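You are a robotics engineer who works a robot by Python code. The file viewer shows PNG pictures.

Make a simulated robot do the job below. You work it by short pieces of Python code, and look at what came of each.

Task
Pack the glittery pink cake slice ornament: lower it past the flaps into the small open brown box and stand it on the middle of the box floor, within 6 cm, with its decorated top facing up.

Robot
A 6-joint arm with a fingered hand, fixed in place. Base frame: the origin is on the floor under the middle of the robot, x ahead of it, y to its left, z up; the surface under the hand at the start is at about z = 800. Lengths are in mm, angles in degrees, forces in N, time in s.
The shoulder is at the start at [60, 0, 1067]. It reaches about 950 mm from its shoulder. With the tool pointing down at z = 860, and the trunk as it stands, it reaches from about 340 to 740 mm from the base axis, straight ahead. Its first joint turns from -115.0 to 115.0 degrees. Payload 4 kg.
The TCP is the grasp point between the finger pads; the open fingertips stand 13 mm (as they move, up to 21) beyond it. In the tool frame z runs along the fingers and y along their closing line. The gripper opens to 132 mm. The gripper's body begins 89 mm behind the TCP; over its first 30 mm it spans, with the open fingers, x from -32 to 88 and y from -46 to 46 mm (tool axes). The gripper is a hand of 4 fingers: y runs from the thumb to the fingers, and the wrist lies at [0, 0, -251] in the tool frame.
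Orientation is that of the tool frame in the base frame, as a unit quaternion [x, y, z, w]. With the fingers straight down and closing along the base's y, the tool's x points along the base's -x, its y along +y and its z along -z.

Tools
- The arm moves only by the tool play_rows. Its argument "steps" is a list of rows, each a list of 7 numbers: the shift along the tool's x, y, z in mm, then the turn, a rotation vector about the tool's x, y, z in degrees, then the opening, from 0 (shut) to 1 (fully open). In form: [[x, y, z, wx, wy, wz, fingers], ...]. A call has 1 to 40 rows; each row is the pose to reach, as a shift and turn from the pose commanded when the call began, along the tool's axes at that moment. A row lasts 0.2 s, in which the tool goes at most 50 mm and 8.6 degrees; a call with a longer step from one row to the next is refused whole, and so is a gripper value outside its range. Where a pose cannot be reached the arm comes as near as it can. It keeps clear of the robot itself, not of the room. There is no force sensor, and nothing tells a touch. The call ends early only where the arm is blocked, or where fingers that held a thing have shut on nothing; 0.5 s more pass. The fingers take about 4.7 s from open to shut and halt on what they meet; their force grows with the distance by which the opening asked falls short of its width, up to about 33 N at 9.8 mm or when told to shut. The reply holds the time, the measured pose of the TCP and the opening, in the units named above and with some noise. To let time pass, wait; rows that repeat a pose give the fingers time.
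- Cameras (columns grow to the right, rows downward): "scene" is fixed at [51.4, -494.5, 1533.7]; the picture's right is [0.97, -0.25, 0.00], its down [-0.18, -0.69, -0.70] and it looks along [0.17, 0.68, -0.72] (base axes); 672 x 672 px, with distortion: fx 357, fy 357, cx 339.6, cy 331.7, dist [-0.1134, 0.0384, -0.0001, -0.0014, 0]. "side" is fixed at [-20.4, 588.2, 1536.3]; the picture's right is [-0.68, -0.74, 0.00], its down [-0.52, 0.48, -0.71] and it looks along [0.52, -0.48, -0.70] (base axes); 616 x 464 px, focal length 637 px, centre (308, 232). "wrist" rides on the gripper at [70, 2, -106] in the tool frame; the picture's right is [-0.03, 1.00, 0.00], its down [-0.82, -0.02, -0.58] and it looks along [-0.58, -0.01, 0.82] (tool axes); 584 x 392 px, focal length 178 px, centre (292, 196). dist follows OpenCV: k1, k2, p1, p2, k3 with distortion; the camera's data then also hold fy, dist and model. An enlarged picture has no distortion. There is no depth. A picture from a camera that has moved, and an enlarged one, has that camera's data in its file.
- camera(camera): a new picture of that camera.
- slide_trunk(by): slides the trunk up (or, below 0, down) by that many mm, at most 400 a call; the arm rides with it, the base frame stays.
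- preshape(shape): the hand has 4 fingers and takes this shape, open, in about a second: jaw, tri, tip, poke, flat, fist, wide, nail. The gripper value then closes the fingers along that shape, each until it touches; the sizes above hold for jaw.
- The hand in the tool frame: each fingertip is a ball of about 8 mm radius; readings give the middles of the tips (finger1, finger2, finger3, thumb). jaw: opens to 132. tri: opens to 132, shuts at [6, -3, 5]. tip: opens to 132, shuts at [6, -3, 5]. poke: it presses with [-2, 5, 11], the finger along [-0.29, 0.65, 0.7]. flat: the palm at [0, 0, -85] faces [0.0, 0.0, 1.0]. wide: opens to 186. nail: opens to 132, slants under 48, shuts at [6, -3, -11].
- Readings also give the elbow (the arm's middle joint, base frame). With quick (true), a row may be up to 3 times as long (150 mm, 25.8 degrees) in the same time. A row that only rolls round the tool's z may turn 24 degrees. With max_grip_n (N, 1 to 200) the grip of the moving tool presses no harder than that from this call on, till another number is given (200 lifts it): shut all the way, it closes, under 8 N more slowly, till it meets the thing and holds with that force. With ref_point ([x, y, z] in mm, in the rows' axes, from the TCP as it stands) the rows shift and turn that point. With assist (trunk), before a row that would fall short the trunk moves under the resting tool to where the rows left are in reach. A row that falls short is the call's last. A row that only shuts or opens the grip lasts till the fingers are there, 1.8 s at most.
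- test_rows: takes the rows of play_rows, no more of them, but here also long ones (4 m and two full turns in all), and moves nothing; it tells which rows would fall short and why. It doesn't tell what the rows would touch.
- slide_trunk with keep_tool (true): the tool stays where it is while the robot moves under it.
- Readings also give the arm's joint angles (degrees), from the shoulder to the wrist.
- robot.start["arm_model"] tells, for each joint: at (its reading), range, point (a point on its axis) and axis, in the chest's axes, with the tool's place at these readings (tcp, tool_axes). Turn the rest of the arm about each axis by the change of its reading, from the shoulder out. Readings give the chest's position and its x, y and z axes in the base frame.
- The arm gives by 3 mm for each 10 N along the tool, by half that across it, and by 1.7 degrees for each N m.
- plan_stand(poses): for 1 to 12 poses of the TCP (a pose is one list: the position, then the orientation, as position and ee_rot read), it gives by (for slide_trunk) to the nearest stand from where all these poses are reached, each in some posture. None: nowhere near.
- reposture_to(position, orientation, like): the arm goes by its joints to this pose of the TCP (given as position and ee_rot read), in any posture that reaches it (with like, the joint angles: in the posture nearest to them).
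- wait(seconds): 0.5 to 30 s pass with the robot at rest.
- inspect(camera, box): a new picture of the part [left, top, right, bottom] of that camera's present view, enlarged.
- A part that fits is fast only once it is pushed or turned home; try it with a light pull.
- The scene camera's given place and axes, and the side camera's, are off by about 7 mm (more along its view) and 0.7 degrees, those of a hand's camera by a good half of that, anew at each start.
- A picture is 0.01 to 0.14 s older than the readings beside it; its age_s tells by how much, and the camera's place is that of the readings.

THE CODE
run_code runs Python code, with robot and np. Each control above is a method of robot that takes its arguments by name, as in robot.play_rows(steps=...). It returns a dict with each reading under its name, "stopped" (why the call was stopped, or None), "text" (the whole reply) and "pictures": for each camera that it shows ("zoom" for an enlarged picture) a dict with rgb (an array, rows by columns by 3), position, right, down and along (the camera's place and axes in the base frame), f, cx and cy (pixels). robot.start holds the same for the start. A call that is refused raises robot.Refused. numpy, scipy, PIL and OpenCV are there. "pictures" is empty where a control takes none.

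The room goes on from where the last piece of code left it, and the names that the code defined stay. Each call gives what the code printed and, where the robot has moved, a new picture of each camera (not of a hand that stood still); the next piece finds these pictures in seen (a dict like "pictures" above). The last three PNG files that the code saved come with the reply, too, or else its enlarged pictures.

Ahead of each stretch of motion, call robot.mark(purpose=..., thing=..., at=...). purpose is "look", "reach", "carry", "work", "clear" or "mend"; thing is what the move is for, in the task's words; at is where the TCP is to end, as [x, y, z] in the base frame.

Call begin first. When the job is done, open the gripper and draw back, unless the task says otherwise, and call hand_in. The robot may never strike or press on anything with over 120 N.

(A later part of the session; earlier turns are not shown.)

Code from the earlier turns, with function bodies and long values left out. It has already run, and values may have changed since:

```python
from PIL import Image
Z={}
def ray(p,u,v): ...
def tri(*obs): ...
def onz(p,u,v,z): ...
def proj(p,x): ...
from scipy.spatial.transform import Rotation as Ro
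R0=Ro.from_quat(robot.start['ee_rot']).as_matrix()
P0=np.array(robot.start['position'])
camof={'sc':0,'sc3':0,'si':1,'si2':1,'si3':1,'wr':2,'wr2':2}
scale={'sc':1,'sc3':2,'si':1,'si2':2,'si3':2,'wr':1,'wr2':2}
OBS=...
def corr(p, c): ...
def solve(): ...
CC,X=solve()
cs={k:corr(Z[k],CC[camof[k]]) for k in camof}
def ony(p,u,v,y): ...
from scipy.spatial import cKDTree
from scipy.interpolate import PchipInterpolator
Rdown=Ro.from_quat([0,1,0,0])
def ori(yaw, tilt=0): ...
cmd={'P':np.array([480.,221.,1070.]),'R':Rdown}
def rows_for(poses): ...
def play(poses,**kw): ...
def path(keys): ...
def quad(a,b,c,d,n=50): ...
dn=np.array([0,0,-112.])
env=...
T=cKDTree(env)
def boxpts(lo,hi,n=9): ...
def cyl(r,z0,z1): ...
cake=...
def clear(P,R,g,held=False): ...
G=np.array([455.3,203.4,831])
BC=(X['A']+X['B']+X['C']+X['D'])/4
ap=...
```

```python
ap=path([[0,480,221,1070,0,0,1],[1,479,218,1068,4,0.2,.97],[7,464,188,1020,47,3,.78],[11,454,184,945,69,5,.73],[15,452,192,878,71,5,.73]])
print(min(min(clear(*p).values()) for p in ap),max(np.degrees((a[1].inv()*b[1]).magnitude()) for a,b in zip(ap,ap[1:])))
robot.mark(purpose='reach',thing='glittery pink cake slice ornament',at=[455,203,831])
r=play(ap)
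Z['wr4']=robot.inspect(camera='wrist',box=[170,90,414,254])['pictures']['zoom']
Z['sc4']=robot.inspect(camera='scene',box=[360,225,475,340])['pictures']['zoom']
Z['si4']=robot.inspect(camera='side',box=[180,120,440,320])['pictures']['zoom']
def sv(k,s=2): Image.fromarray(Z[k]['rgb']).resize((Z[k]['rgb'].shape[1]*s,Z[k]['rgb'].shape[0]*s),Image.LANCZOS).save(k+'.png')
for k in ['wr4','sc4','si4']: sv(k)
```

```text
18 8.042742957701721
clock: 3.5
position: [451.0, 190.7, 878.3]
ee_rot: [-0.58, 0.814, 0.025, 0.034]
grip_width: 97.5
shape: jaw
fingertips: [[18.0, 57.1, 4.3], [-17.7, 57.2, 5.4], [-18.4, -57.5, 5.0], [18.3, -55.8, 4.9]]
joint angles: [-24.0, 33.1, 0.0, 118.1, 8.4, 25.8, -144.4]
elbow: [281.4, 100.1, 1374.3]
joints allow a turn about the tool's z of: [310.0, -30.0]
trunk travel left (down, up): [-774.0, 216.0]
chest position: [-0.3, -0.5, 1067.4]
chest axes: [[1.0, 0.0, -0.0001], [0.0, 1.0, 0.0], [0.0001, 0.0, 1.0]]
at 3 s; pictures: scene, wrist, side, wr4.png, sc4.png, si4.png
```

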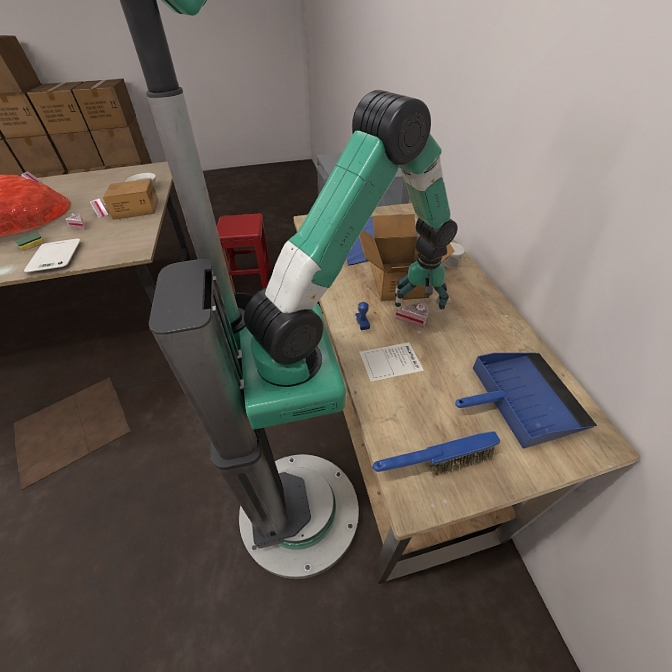

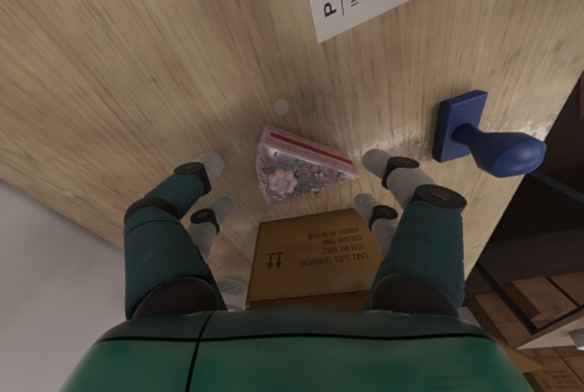

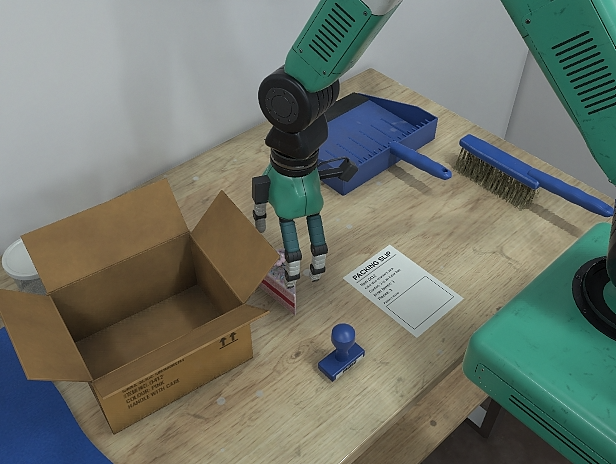

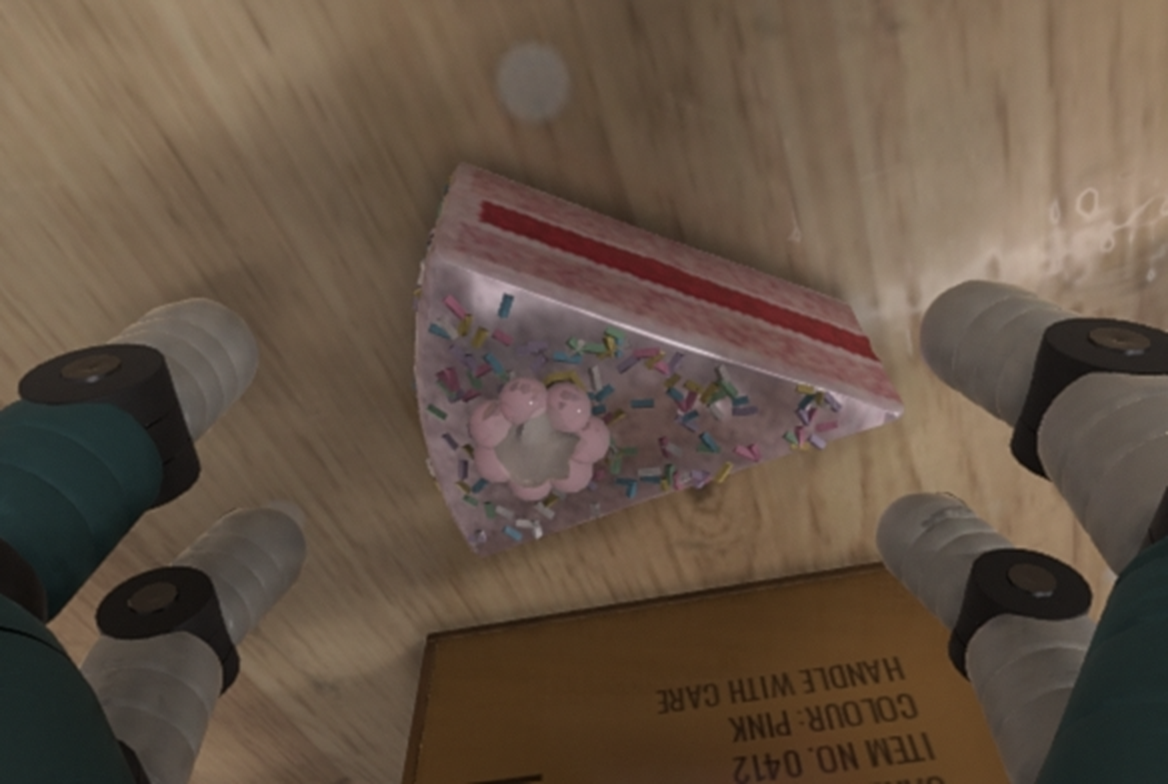

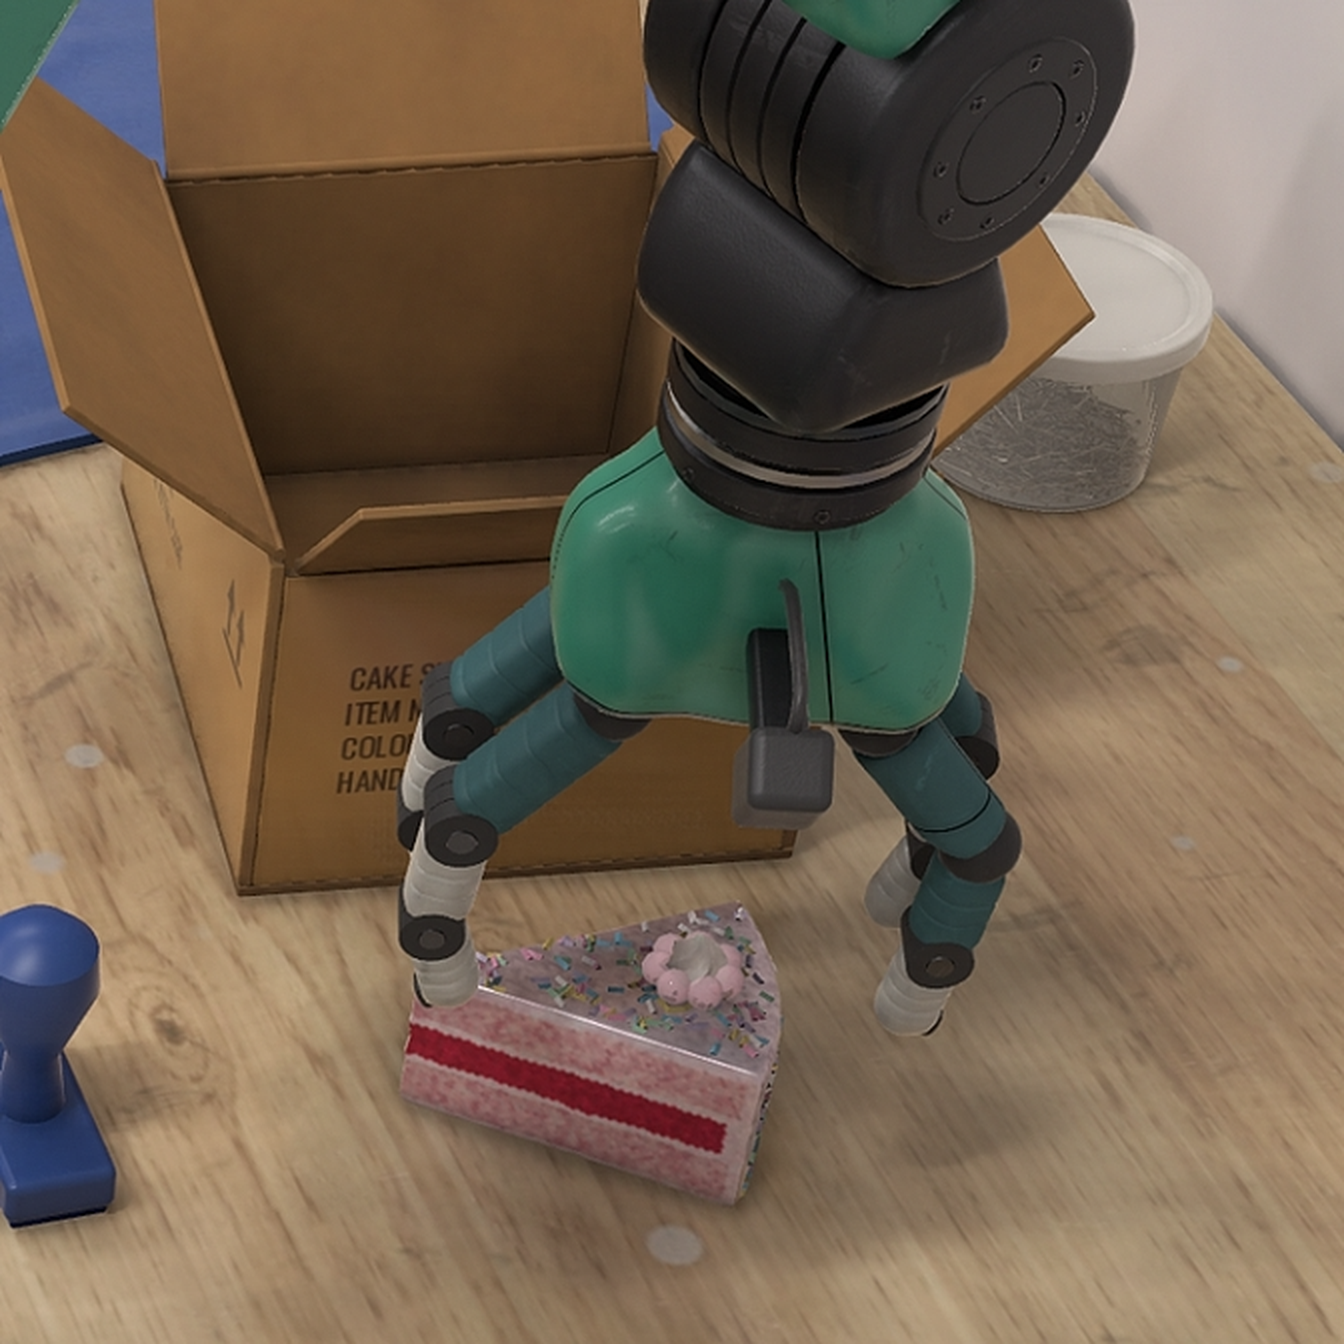

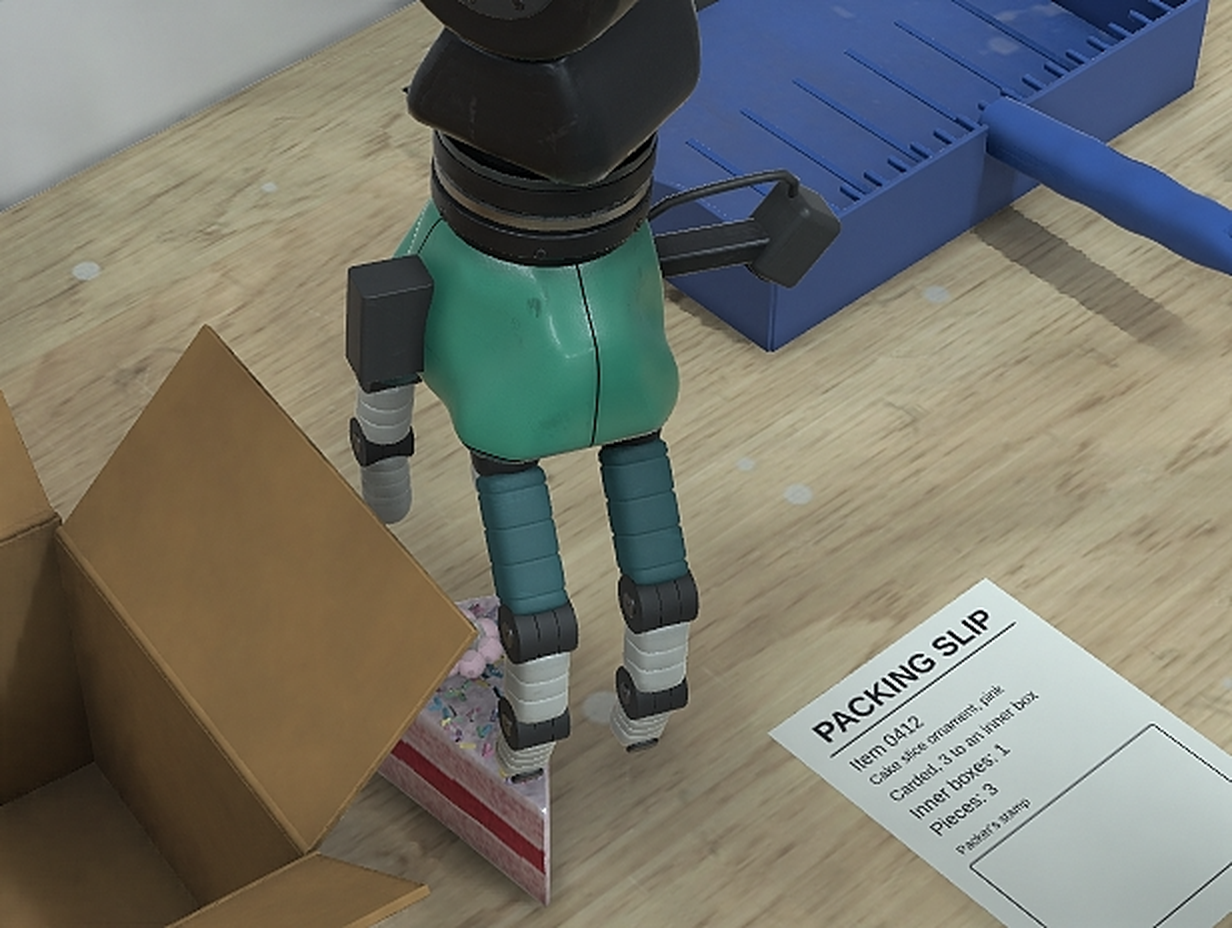

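```python
P1=np.array(r['position']);R1=Ro.from_quat(r['ee_rot']).as_matrix()
camof.update(wr4=2,sc4=0,si4=1);scale.update(wr4=2,sc4=2,si4=2)
cs={k:corr(Z[k],CC[camof[k]]) for k in camof}
for n in ['tip','cm','cp','tipb','spot','rose']: print(n,(np.array(proj(cs['wr4'],X[n]))*2).round())
OBS['tip'].append(('wr4',905,412));OBS['cm'].append(('wr4',432,252));OBS['cp'].append(('wr4',474,557));OBS['spot'].append(('wr4',533,82));OBS['tipb'].append(('wr4',846,303))
OBS['cmb']=[('wr4',461,162),('sc4',737,1206)]
OBS['Bb']=[('wr4',427,633),('sc4',792,857)]
OBS['fxC']=[('si2',69,235)]*0 or OBS['fxB']
del OBS['fxC']
OBS['fxB'].append(('sc4',1095,315))
CC,X=solve();print(CC.round(2))
for n in X: print(n,X[n].round(1))
X['fxC']=X['C']+X['fxB']-X['B']
cs={k:corr(Z[k],CC[camof[k]]) for k in camof}
def ontool(k,u,v,ax,val,P=P1,R=R1):
    o,d=ray(cs[k],u/scale[k],v/scale[k]);o=R.T@(o-P);d=R.T@d;return (o+d*(val-o[ax])/d[ax]).round(1)
print('DIP f1',R1.T@(tri((cs['sc4'],431/2,938/2),(cs['wr4'],1118/2,340/2))[0]-P1))
print('DIP th',R1.T@(tri((cs['sc4'],938/2,966/2),(cs['wr4'],91/2,367/2))[0]-P1))
print('PIP f1',ontool('sc4',460,841,0,28),'f2',ontool('sc4',455,733,0,-8),ontool('si4',508,635,0,-28),'thumb ball',ontool('sc4',980,845,0,18))
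for y in (0,5,10,15): print('fin',ontool('si4',360,296,1,y),ontool('si4',357,390,1,y),ontool('si4',348,265,1,-y),ontool('sc3',982,445,1,-y,P0,R0))
print('cam',[ontool('si4',u,v,1,10) for u,v in [(790,288),(840,228),(806,185),(750,265)]])
print('cake',[onz(cs['wr4'],u/2,v/2,848.5) for u,v in [(905,412),(432,252),(474,557),(418,400)]])
```

```text
tip [908. 430.]
cm [431. 277.]
cp [473. 569.]
tipb [843. 305.]
spot [530.  95.]
rose [541. 484.]
rms 0.561527169499432 1.9391673640774967
[[-2.18 -2.5  -6.37  0.27 -0.53 -0.28]
 [ 1.94  5.73 -1.25 -0.35  0.21 -0.42]
 [ 1.22  0.66 -1.86  0.14 -0.1  -0.  ]]
tip [398.  221.9 846. ]
cm [466.4 161.9 847.6]
cp [490.2 227.3 844.3]
tipb [398.  221.3 799.1]
rose [462.1 199.7 859.9]
spot [447.2 153.4 800.9]
A [387.3 313.4 914.1]
B [537.4 291.3 912.4]
C [563.1 484.7 911.5]
D [415.8 506.2 912.3]
Ab [382.2 311.9 802.4]
fmA [382.9 258.9 966.9]
fmB [525.4 238.5 966.4]
fpC [561.9 525.9 973.1]
fpD [424.4 561.  965.2]
fxB [587.6 284.9 973.8]
fnA [327.  322.3 963.8]
fnD [353.8 514.8 964.9]
spot2 [358.8 383.2 801.1]
spot3 [334.9 339.1 800.2]
spot4 [554.  230.9 801.6]
cmb [466.4 160.9 803.9]
Bb [522.7 262.2 826.9]
DIP f1 [ 26.49668937  63.345554   -15.30804495]
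DIP th [ 28.03054317 -56.59097691 -17.79719028]
PIP f1 [ 28.   61.2 -51.3] f2 [ -8.   61.8 -52.4] [-28.   61.8 -50.5] thumb ball [ 18.  -61.2 -49.7]
fin [ -51.4    0.  -128.7] [-51.3   0.  -95.3] [ -55.1    0.  -140.2] [ -56.8    0.  -131.9]
fin [ -53.3    5.  -133.1] [-53.2   5.  -99.9] [ -53.2   -5.  -136. ] [ -53.5   -5.  -134.2]
fin [ -55.2   10.  -137.4] [ -55.1   10.  -104.5] [ -51.3  -10.  -131.7] [ -50.1  -10.  -136.6]
fin [ -57.2   15.  -141.7] [ -57.1   15.  -109.1] [ -49.4  -15.  -127.5] [ -46.7  -15.  -138.9]
cam [array([  76.3,   10. , -108.6]), array([  89.5,   10. , -127.2]), array([  76. ,   10. , -145.3]), array([  62. ,   10. , -120.3])]
cake [array([398.7, 218.8, 848.5]), array([465.6, 160.8, 848.5]), array([488.1, 223.7, 848.5]), array([480.8, 184.9, 848.5])]
at 3 s; pictures: none, as the robot has not moved
```

```python
env=np.vstack([quad(X[a],X[b],X[b]+dn,X[a]+dn) for a,b in ['AB','BC','CD','DA']]+[quad(X['A'],X['B'],X['fmB'],X['fmA']),quad(X['B'],X['C'],X['fxC'],X['fxB']),quad(X['C'],X['D'],X['fpD'],X['fpC']),quad(X['D'],X['A'],X['fnA'],X['fnD'])]);T=cKDTree(env)
dp=path([[0,452,192,878,71,5,.73],[2,454.5,199,858,71,6,.73],[4,455.3,201.9,835,71,6,.69],[5,455.5,202.4,830,71,6,.66]])
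for p in dp: print(p[0].round(),clear(*p))
dp+= [(dp[-1][0],dp[-1][1],0.0)]
robot.mark(purpose='reach',thing='glittery pink cake slice ornament',at=[455.5,202.4,830])
r=play(dp,max_grip_n=12)
def shots(n,wb=[150,90,434,280],sb=[360,235,475,350],ib=[180,140,440,340]):
    for k,c,b,i in (('wr','wrist',wb,2),('sc','scene',sb,0),('si','side',ib,1)):
        k+=str(n);Z[k]=robot.inspect(camera=c,box=b)['pictures']['zoom'];camof[k]=i;scale[k]=2;cs[k]=corr(Z[k],CC[i]);sv(k)
shots(5)
```

```text
[454. 196. 868.] {'fing': 27, 'body': 20, 'fin': 13, 'cam': 117, 'ring': 37, 'wrist': 82}
[454. 199. 858.] {'fing': 28, 'body': 19, 'fin': 6, 'cam': 116, 'ring': 29, 'wrist': 72}
[455. 201. 845.] {'fing': 34, 'body': 18, 'fin': 7, 'cam': 115, 'ring': 24, 'wrist': 59}
[455. 202. 835.] {'fing': 41, 'body': 20, 'fin': 6, 'cam': 115, 'ring': 24, 'wrist': 49}
[456. 202. 830.] {'fing': 44, 'body': 22, 'fin': 6, 'cam': 115, 'ring': 24, 'wrist': 44}
clock: 9.4
position: [456.6, 201.8, 829.4]
ee_rot: [-0.579, 0.814, 0.029, 0.043]
grip_width: 58.4
shape: jaw
fingertips: [[17.9, 20.2, 4.0], [-18.3, 21.4, 5.3], [-17.7, -46.2, 4.9], [19.5, -46.0, 5.5]]
joint angles: [-24.7, 39.5, 0.0, 118.2, 12.8, 18.4, -148.1]
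elbow: [311.0, 113.5, 1345.2]
joints allow a turn about the tool's z of: [320.0, -20.0]
trunk travel left (down, up): [-774.0, 216.0]
chest position: [-0.5, -0.6, 1067.4]
chest axes: [[1.0, 0.0, 0.0001], [0.0, 1.0, 0.0001], [-0.0001, -0.0001, 1.0]]
at 9 s; pictures: scene, wrist, side, wr5.png, sc5.png, si5.png
```

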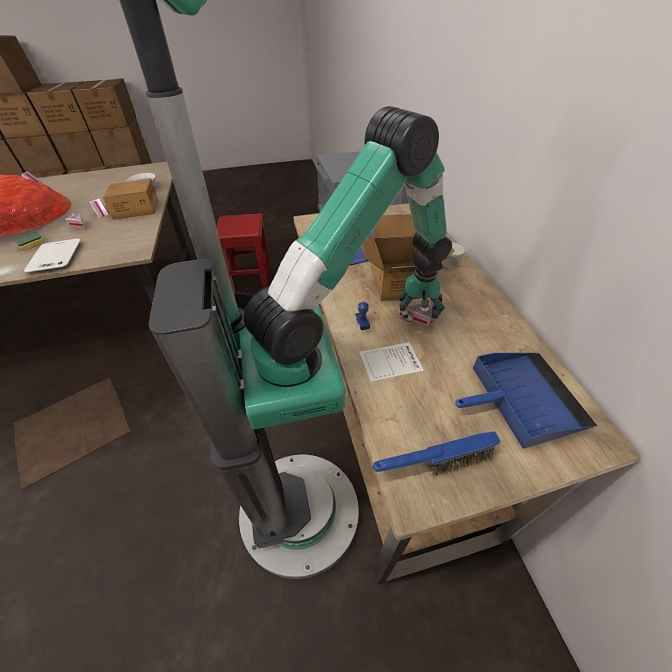

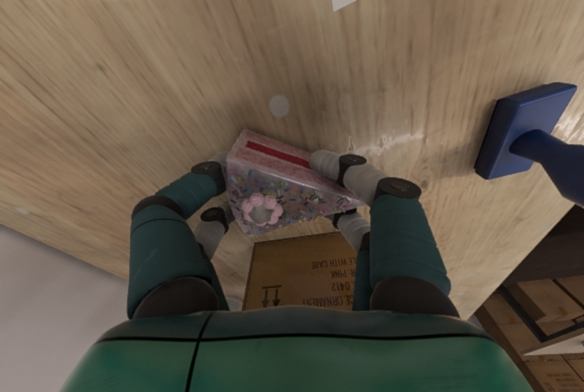

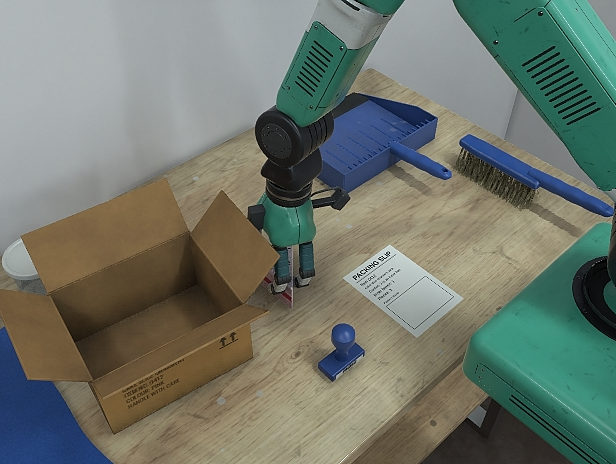

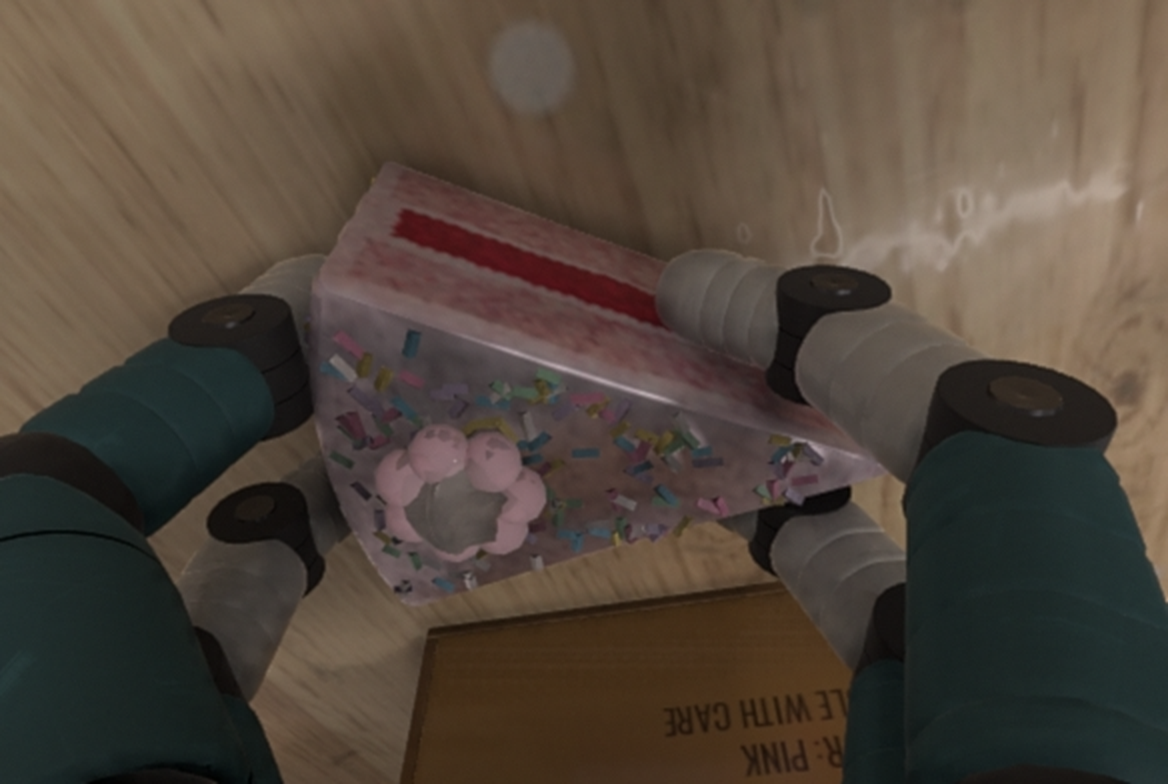

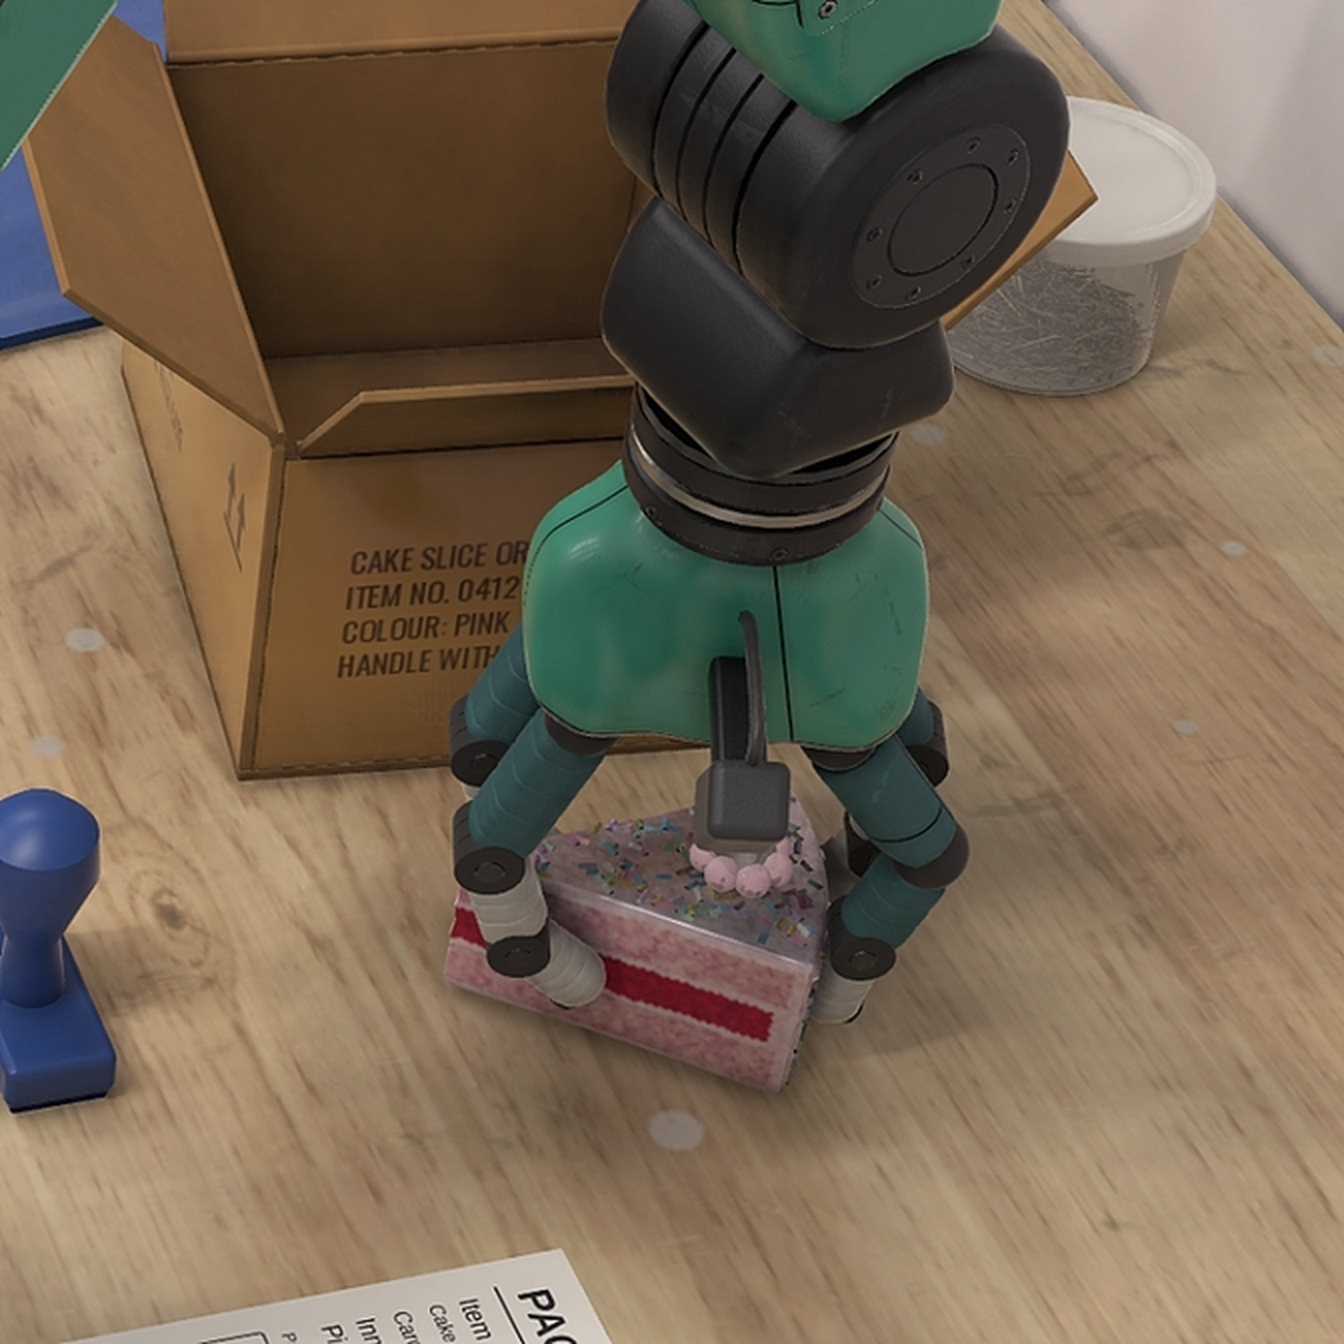

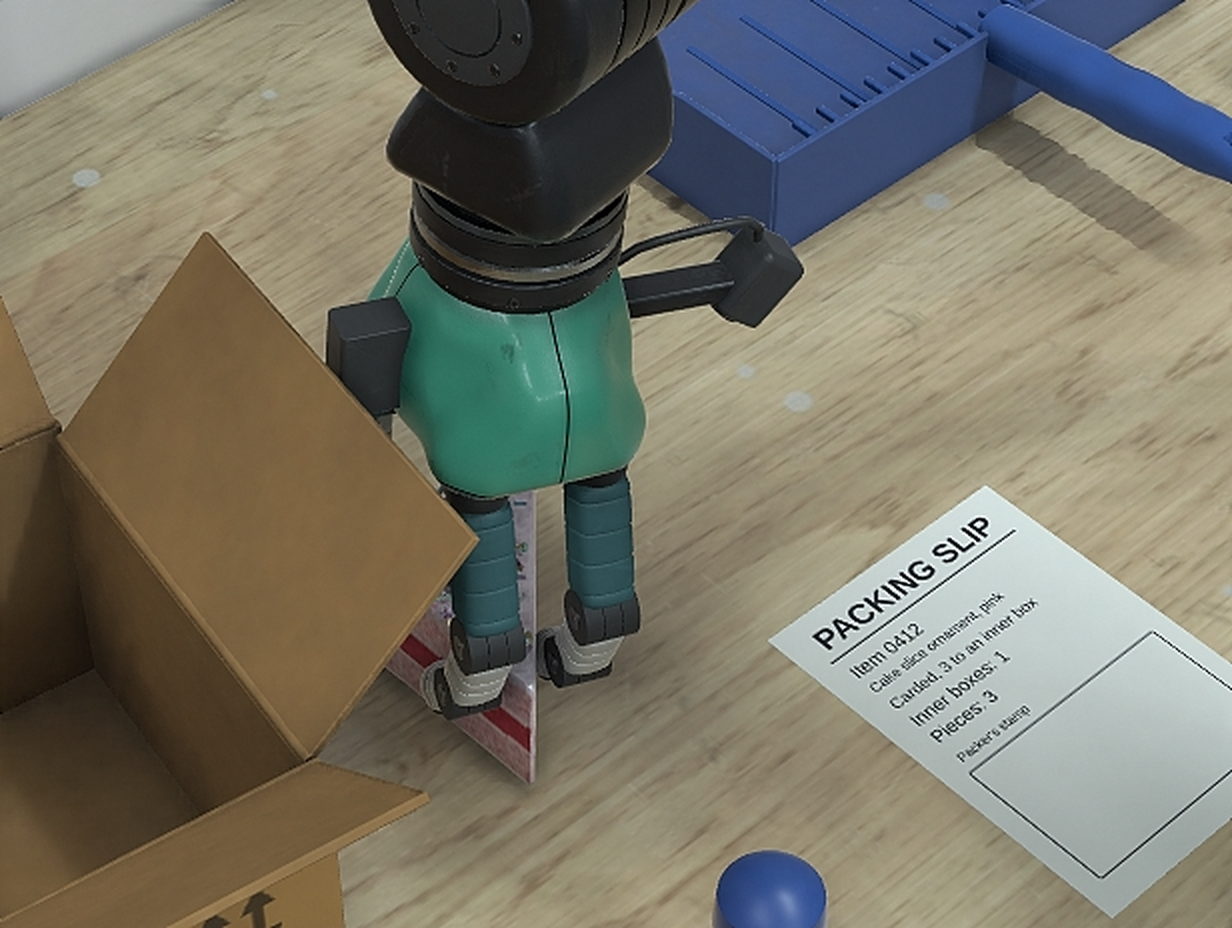

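```python
P5=np.array(r['position']);R5=Ro.from_quat(r['ee_rot']).as_matrix()
print('PIP',ontool('sc5',487,870,0,28,P5,R5),'thumb ball',ontool('sc5',930,850,0,19,P5,R5))
BC=(X['A']+X['B']+X['C']+X['D'])/4;print(BC)
robot.mark(purpose='carry',thing='glittery pink cake slice ornament',at=[474,404,833])
up=path([[0,455.5,202.4,830,71,6,0],[1,455.3,201.7,836,71,6,0],[2,454.3,198.5,850,71,6,0],[4,452,191,890,71,6,0]])
r=play(up)
shots(6)
```

```text
PIP [ 28.   49.4 -45.5] thumb ball [ 19. -58. -52.]
[475.9045356  398.87936738 912.57835132]
clock: 10.7
position: [453.3, 191.3, 890.9]
ee_rot: [-0.579, 0.814, 0.029, 0.044]
grip_width: 58.3
shape: jaw
fingertips: [[17.2, 19.4, 6.0], [-18.3, 21.4, 5.3], [-17.7, -46.2, 4.9], [19.5, -46.0, 5.5]]
joint angles: [-23.5, 31.2, 0.0, 118.6, 9.5, 26.3, -145.8]
elbow: [270.3, 93.2, 1380.2]
joints allow a turn about the tool's z of: [320.0, -20.0]
trunk travel left (down, up): [-774.0, 216.0]
chest position: [-0.1, -0.3, 1067.3]
chest axes: [[1.0, 0.0, -0.0003], [0.0, 1.0, -0.0002], [0.0003, 0.0002, 1.0]]
at 11 s; pictures: scene, wrist, side, wr6.png, sc6.png, si6.png
```

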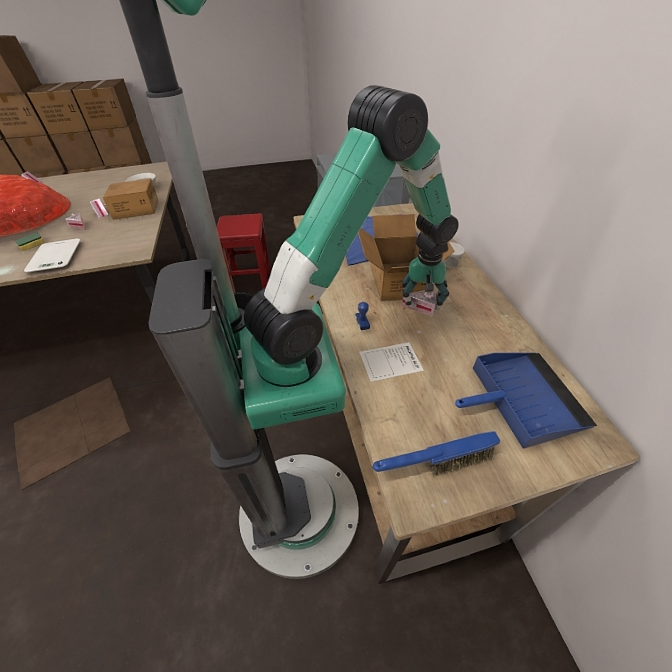

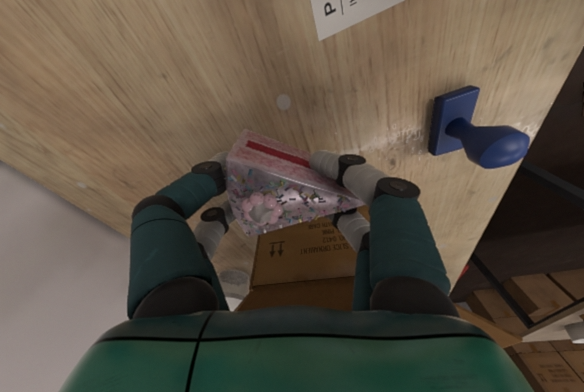

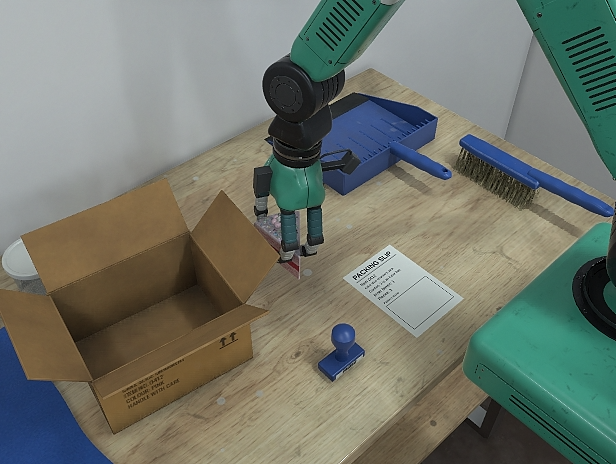

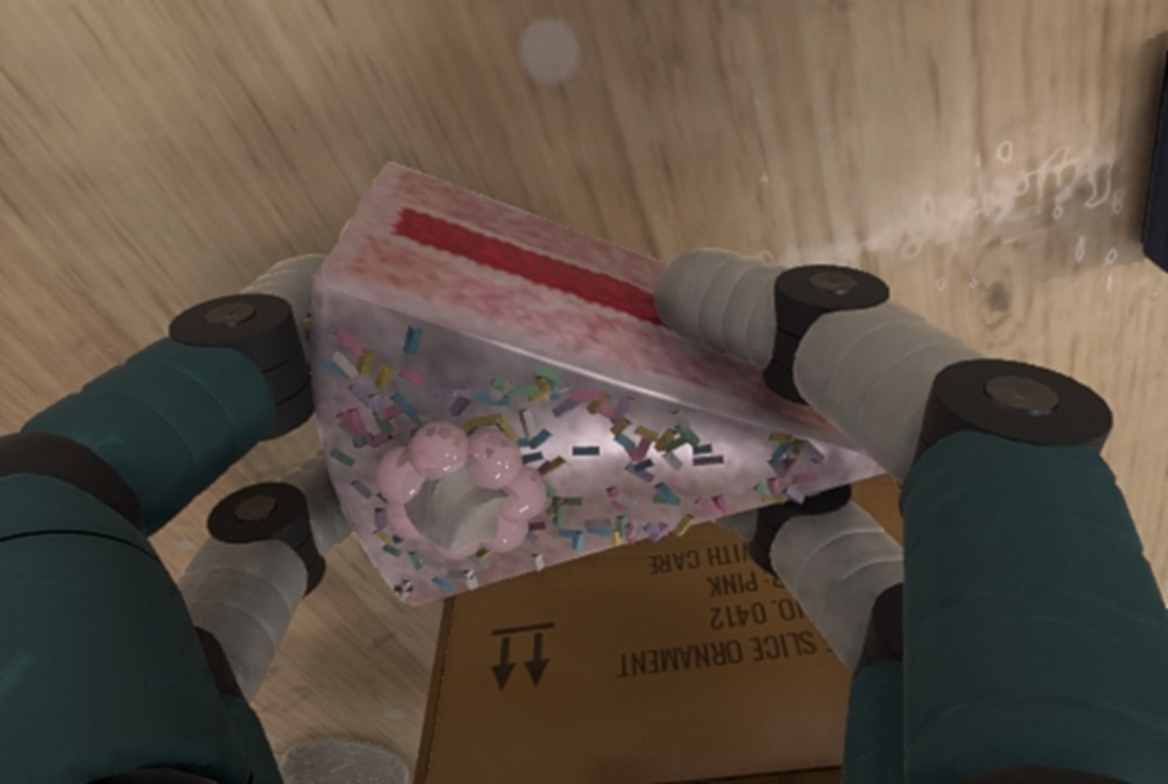

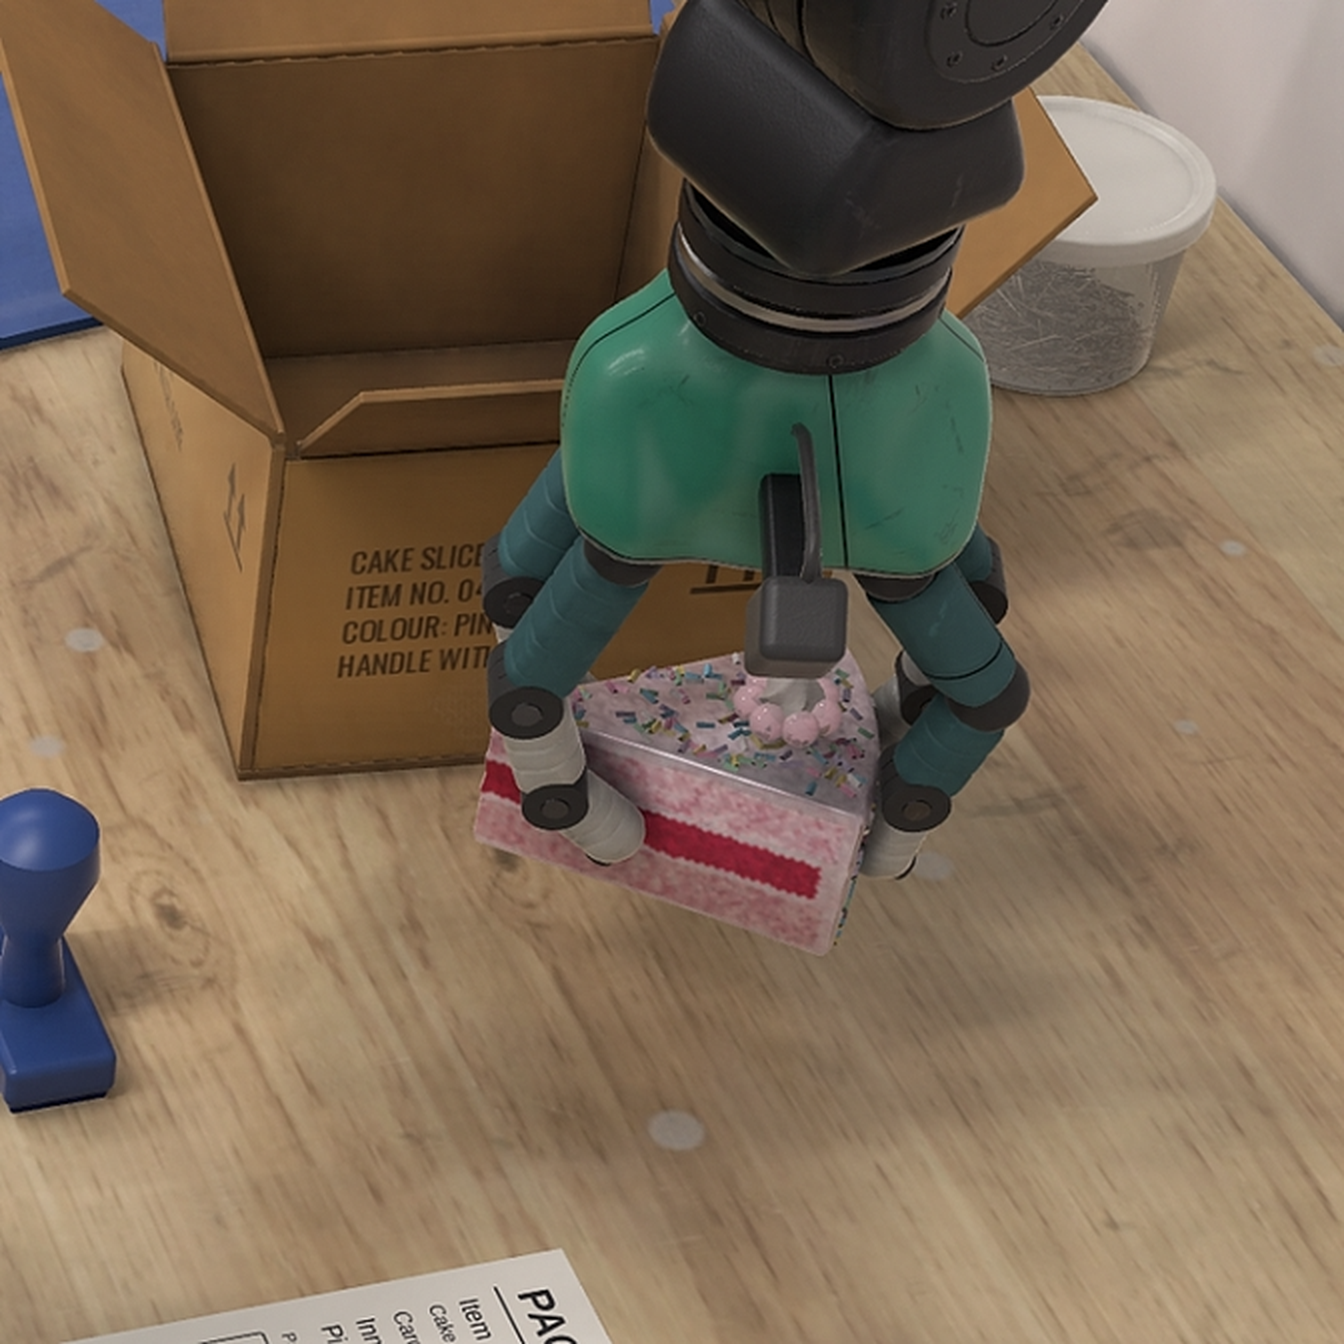

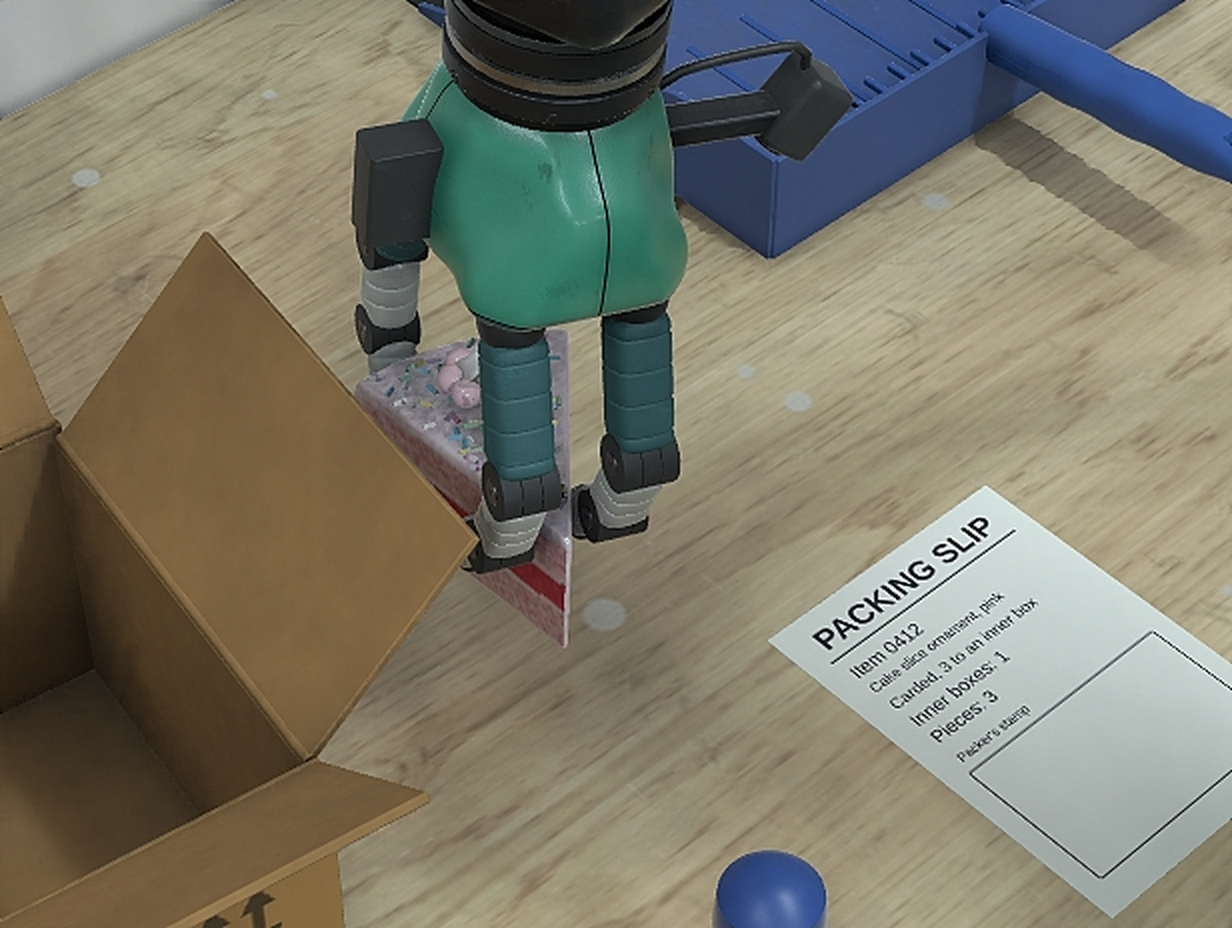

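```python
cake=Ro.from_euler('y',6,degrees=True).apply(np.array([[r_*np.sin(a),51-r_*np.cos(a),z] for r_ in np.linspace(0,91,10) for a in np.radians(np.linspace(-22.4,22.4,7)) for z in (-17,-5,6,18,29)]))
print('cake z range',ori(71,6).apply(cake)[:,2].min(),ori(71,6).apply(cake)[:,2].max())
campts=np.array([[x,y,z] for y in (-12,2,15) for x,z in [(76,-106),(83,-116),(90,-125),(88,-119),(62,-112),(70,-104),(76,-145)]])
def clear(P,R,g,held=False):
    f=np.vstack([np.vstack([np.linspace([sx*18,sy*52,5],[sx*18,sy*61,-48],10),np.linspace([sx*18,sy*61,-48],[sx*18,sy*34,-89],10)]) for sx in(1,-1) for sy in (1,-1)])
    parts={'fing':(f,11),'body':(boxpts([-33,-46,-119],[33,46,-89]),0),'fin':(boxpts([-53,-8,-137],[-30,8,-100],5),0),'cam':(campts,0),'ring':(cyl(35,-175,-119),0),'wrist':(cyl(52,-250,-175),0)}
    if held: parts['cake']=(cake,0)
    return {k:int(T.query(P+R.apply(p))[0].min()-r) for k,(p,r) in parts.items()}
ex=np.array([np.cos(np.radians(-8.3)),np.sin(np.radians(-8.3))]);ey=np.array([-ex[1],ex[0]])
PL=BC[:2]+ex*11+ey*1;print(PL)
cr=path([[0,452,191,890,71,6,0],[1,451.5,188,900,70,6,0],[4,451,184,975,60,6,0],[6,455,205,1020,47,6,0],[9,468,290,1032,23,6,0],[12,482,375,1018,0,6,0],[14,PL[0],PL[1]-2,985,-8,6,0],[16,PL[0],PL[1],950,-8.3,6,0]])
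for p in cr: print(p[0].round(),clear(*p,True))
print(max(np.degrees((a[1].inv()*b[1]).magnitude()) for a,b in zip(cr,cr[1:])),max(np.linalg.norm(a[0]-b[0]) for a,b in zip(cr,cr[1:])))
for z in (900,860,833): print(z,clear(np.r_[PL,z],ori(-8.3,6),0,True))
print(robot.test_rows(steps=rows_for(cr+[(np.r_[PL,833],ori(-8.3,6),0)]))['text'])
```

```text
cake z range -28.999999999999996 17.0
[486.93367548 398.28097496]
[452. 188. 900.] {'fing': 27, 'body': 37, 'fin': 42, 'cam': 134, 'ring': 66, 'wrist': 115, 'cake': 58}
[451. 186. 920.] {'fing': 23, 'body': 53, 'fin': 61, 'cam': 142, 'ring': 85, 'wrist': 135, 'cake': 47}
[451. 185. 948.] {'fing': 20, 'body': 78, 'fin': 88, 'cam': 155, 'ring': 110, 'wrist': 162, 'cake': 40}
[451. 184. 975.] {'fing': 17, 'body': 103, 'fin': 115, 'cam': 169, 'ring': 136, 'wrist': 189, 'cake': 44}
[ 452.  191. 1002.] {'fing': 25, 'body': 127, 'fin': 141, 'cam': 178, 'ring': 159, 'wrist': 213, 'cake': 34}
[ 455.  205. 1020.] {'fing': 39, 'body': 143, 'fin': 157, 'cam': 180, 'ring': 174, 'wrist': 228, 'cake': 27}
[ 459.  227. 1026.] {'fing': 41, 'body': 145, 'fin': 162, 'cam': 170, 'ring': 177, 'wrist': 231, 'cake': 30}
[ 463.  259. 1030.] {'fing': 52, 'body': 148, 'fin': 167, 'cam': 162, 'ring': 178, 'wrist': 233, 'cake': 34}
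[ 468.  290. 1032.] {'fing': 48, 'body': 150, 'fin': 174, 'cam': 161, 'ring': 180, 'wrist': 233, 'cake': 36}
[ 473.  321. 1030.] {'fing': 48, 'body': 149, 'fin': 178, 'cam': 162, 'ring': 182, 'wrist': 234, 'cake': 45}
[ 478.  353. 1025.] {'fing': 61, 'body': 152, 'fin': 173, 'cam': 168, 'ring': 188, 'wrist': 235, 'cake': 66}
[ 482.  375. 1018.] {'fing': 73, 'body': 156, 'fin': 166, 'cam': 162, 'ring': 191, 'wrist': 235, 'cake': 69}
[ 485.  389. 1004.] {'fing': 74, 'body': 151, 'fin': 153, 'cam': 149, 'ring': 178, 'wrist': 222, 'cake': 61}
[487. 396. 985.] {'fing': 66, 'body': 137, 'fin': 137, 'cam': 133, 'ring': 162, 'wrist': 204, 'cake': 50}
[487. 398. 968.] {'fing': 55, 'body': 125, 'fin': 122, 'cam': 118, 'ring': 148, 'wrist': 188, 'cake': 39}
[487. 398. 950.] {'fing': 43, 'body': 113, 'fin': 109, 'cam': 103, 'ring': 135, 'wrist': 172, 'cake': 31}
8.298589793350041 32.097372862097785
900 {'fing': 29, 'body': 81, 'fin': 76, 'cam': 64, 'ring': 102, 'wrist': 130, 'cake': 29}
860 {'fing': 24, 'body': 54, 'fin': 50, 'cam': 33, 'ring': 72, 'wrist': 99, 'cake': 29}
833 {'fing': 24, 'body': 42, 'fin': 33, 'cam': 12, 'ring': 52, 'wrist': 78, 'cake': 29}
every row is in reach
fingertips at the last pose, as now bent (base frame): [[473.0, 420.0, 827.0], [508.0, 417.0, 831.0], [499.0, 350.0, 831.0], [462.0, 356.0, 827.0]]
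at 11 s; pictures: scene, wrist, side
```

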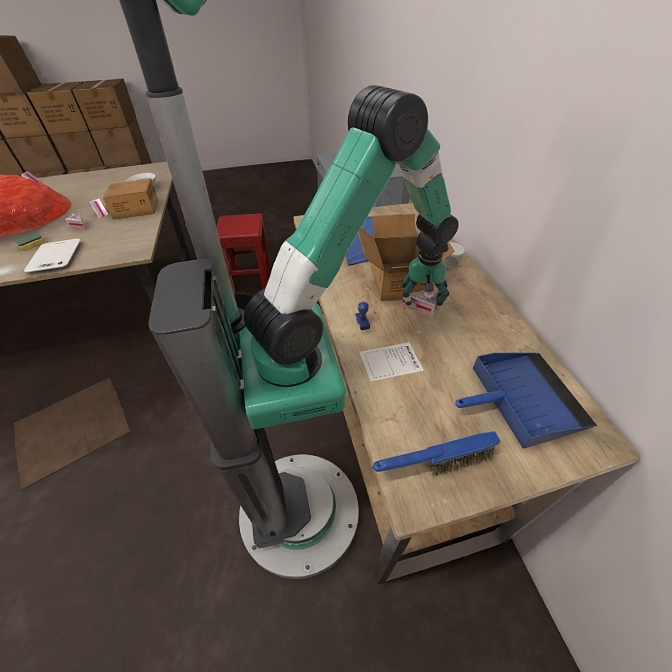

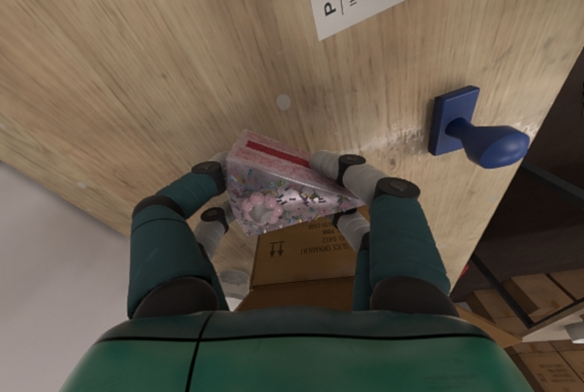

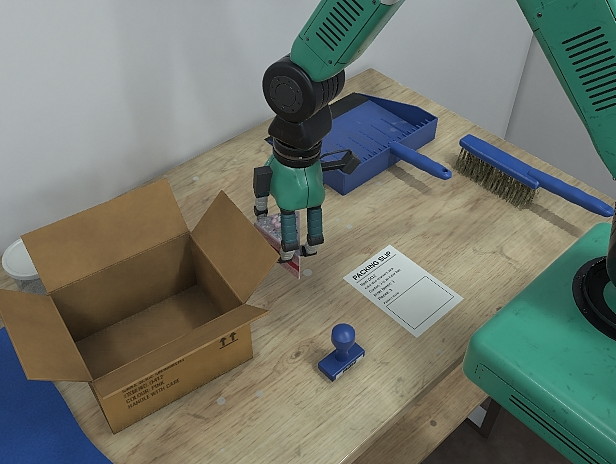

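```python
robot.mark(purpose='carry',thing='glittery pink cake slice ornament',at=[float(PL[0]),float(PL[1]),833])
r=play(cr)
shots(7,wb=[120,40,464,270],sb=[350,200,470,320],ib=[0,130,300,400])
```

```text
clock: 14.3
position: [486.7, 398.2, 950.0]
ee_rot: [0.072, 0.996, -0.004, 0.051]
grip_width: 57.8
shape: jaw
fingertips: [[17.2, 19.4, 6.0], [-18.3, 21.4, 5.3], [-17.7, -46.2, 4.9], [18.1, -45.3, 4.3]]
joint angles: [-45.1, 43.1, 0.0, 78.6, -5.8, 55.1, -33.5]
elbow: [267.2, 208.9, 1326.3]
joints allow a turn about the tool's z of: [200.0, -140.0]
trunk travel left (down, up): [-774.0, 216.0]
chest position: [-0.3, -0.4, 1067.3]
chest axes: [[1.0, 0.0, -0.0002], [0.0, 1.0, -0.0001], [0.0002, 0.0001, 1.0]]
at 14 s; pictures: scene, wrist, side, wr7.png, sc7.png, si7.png
```

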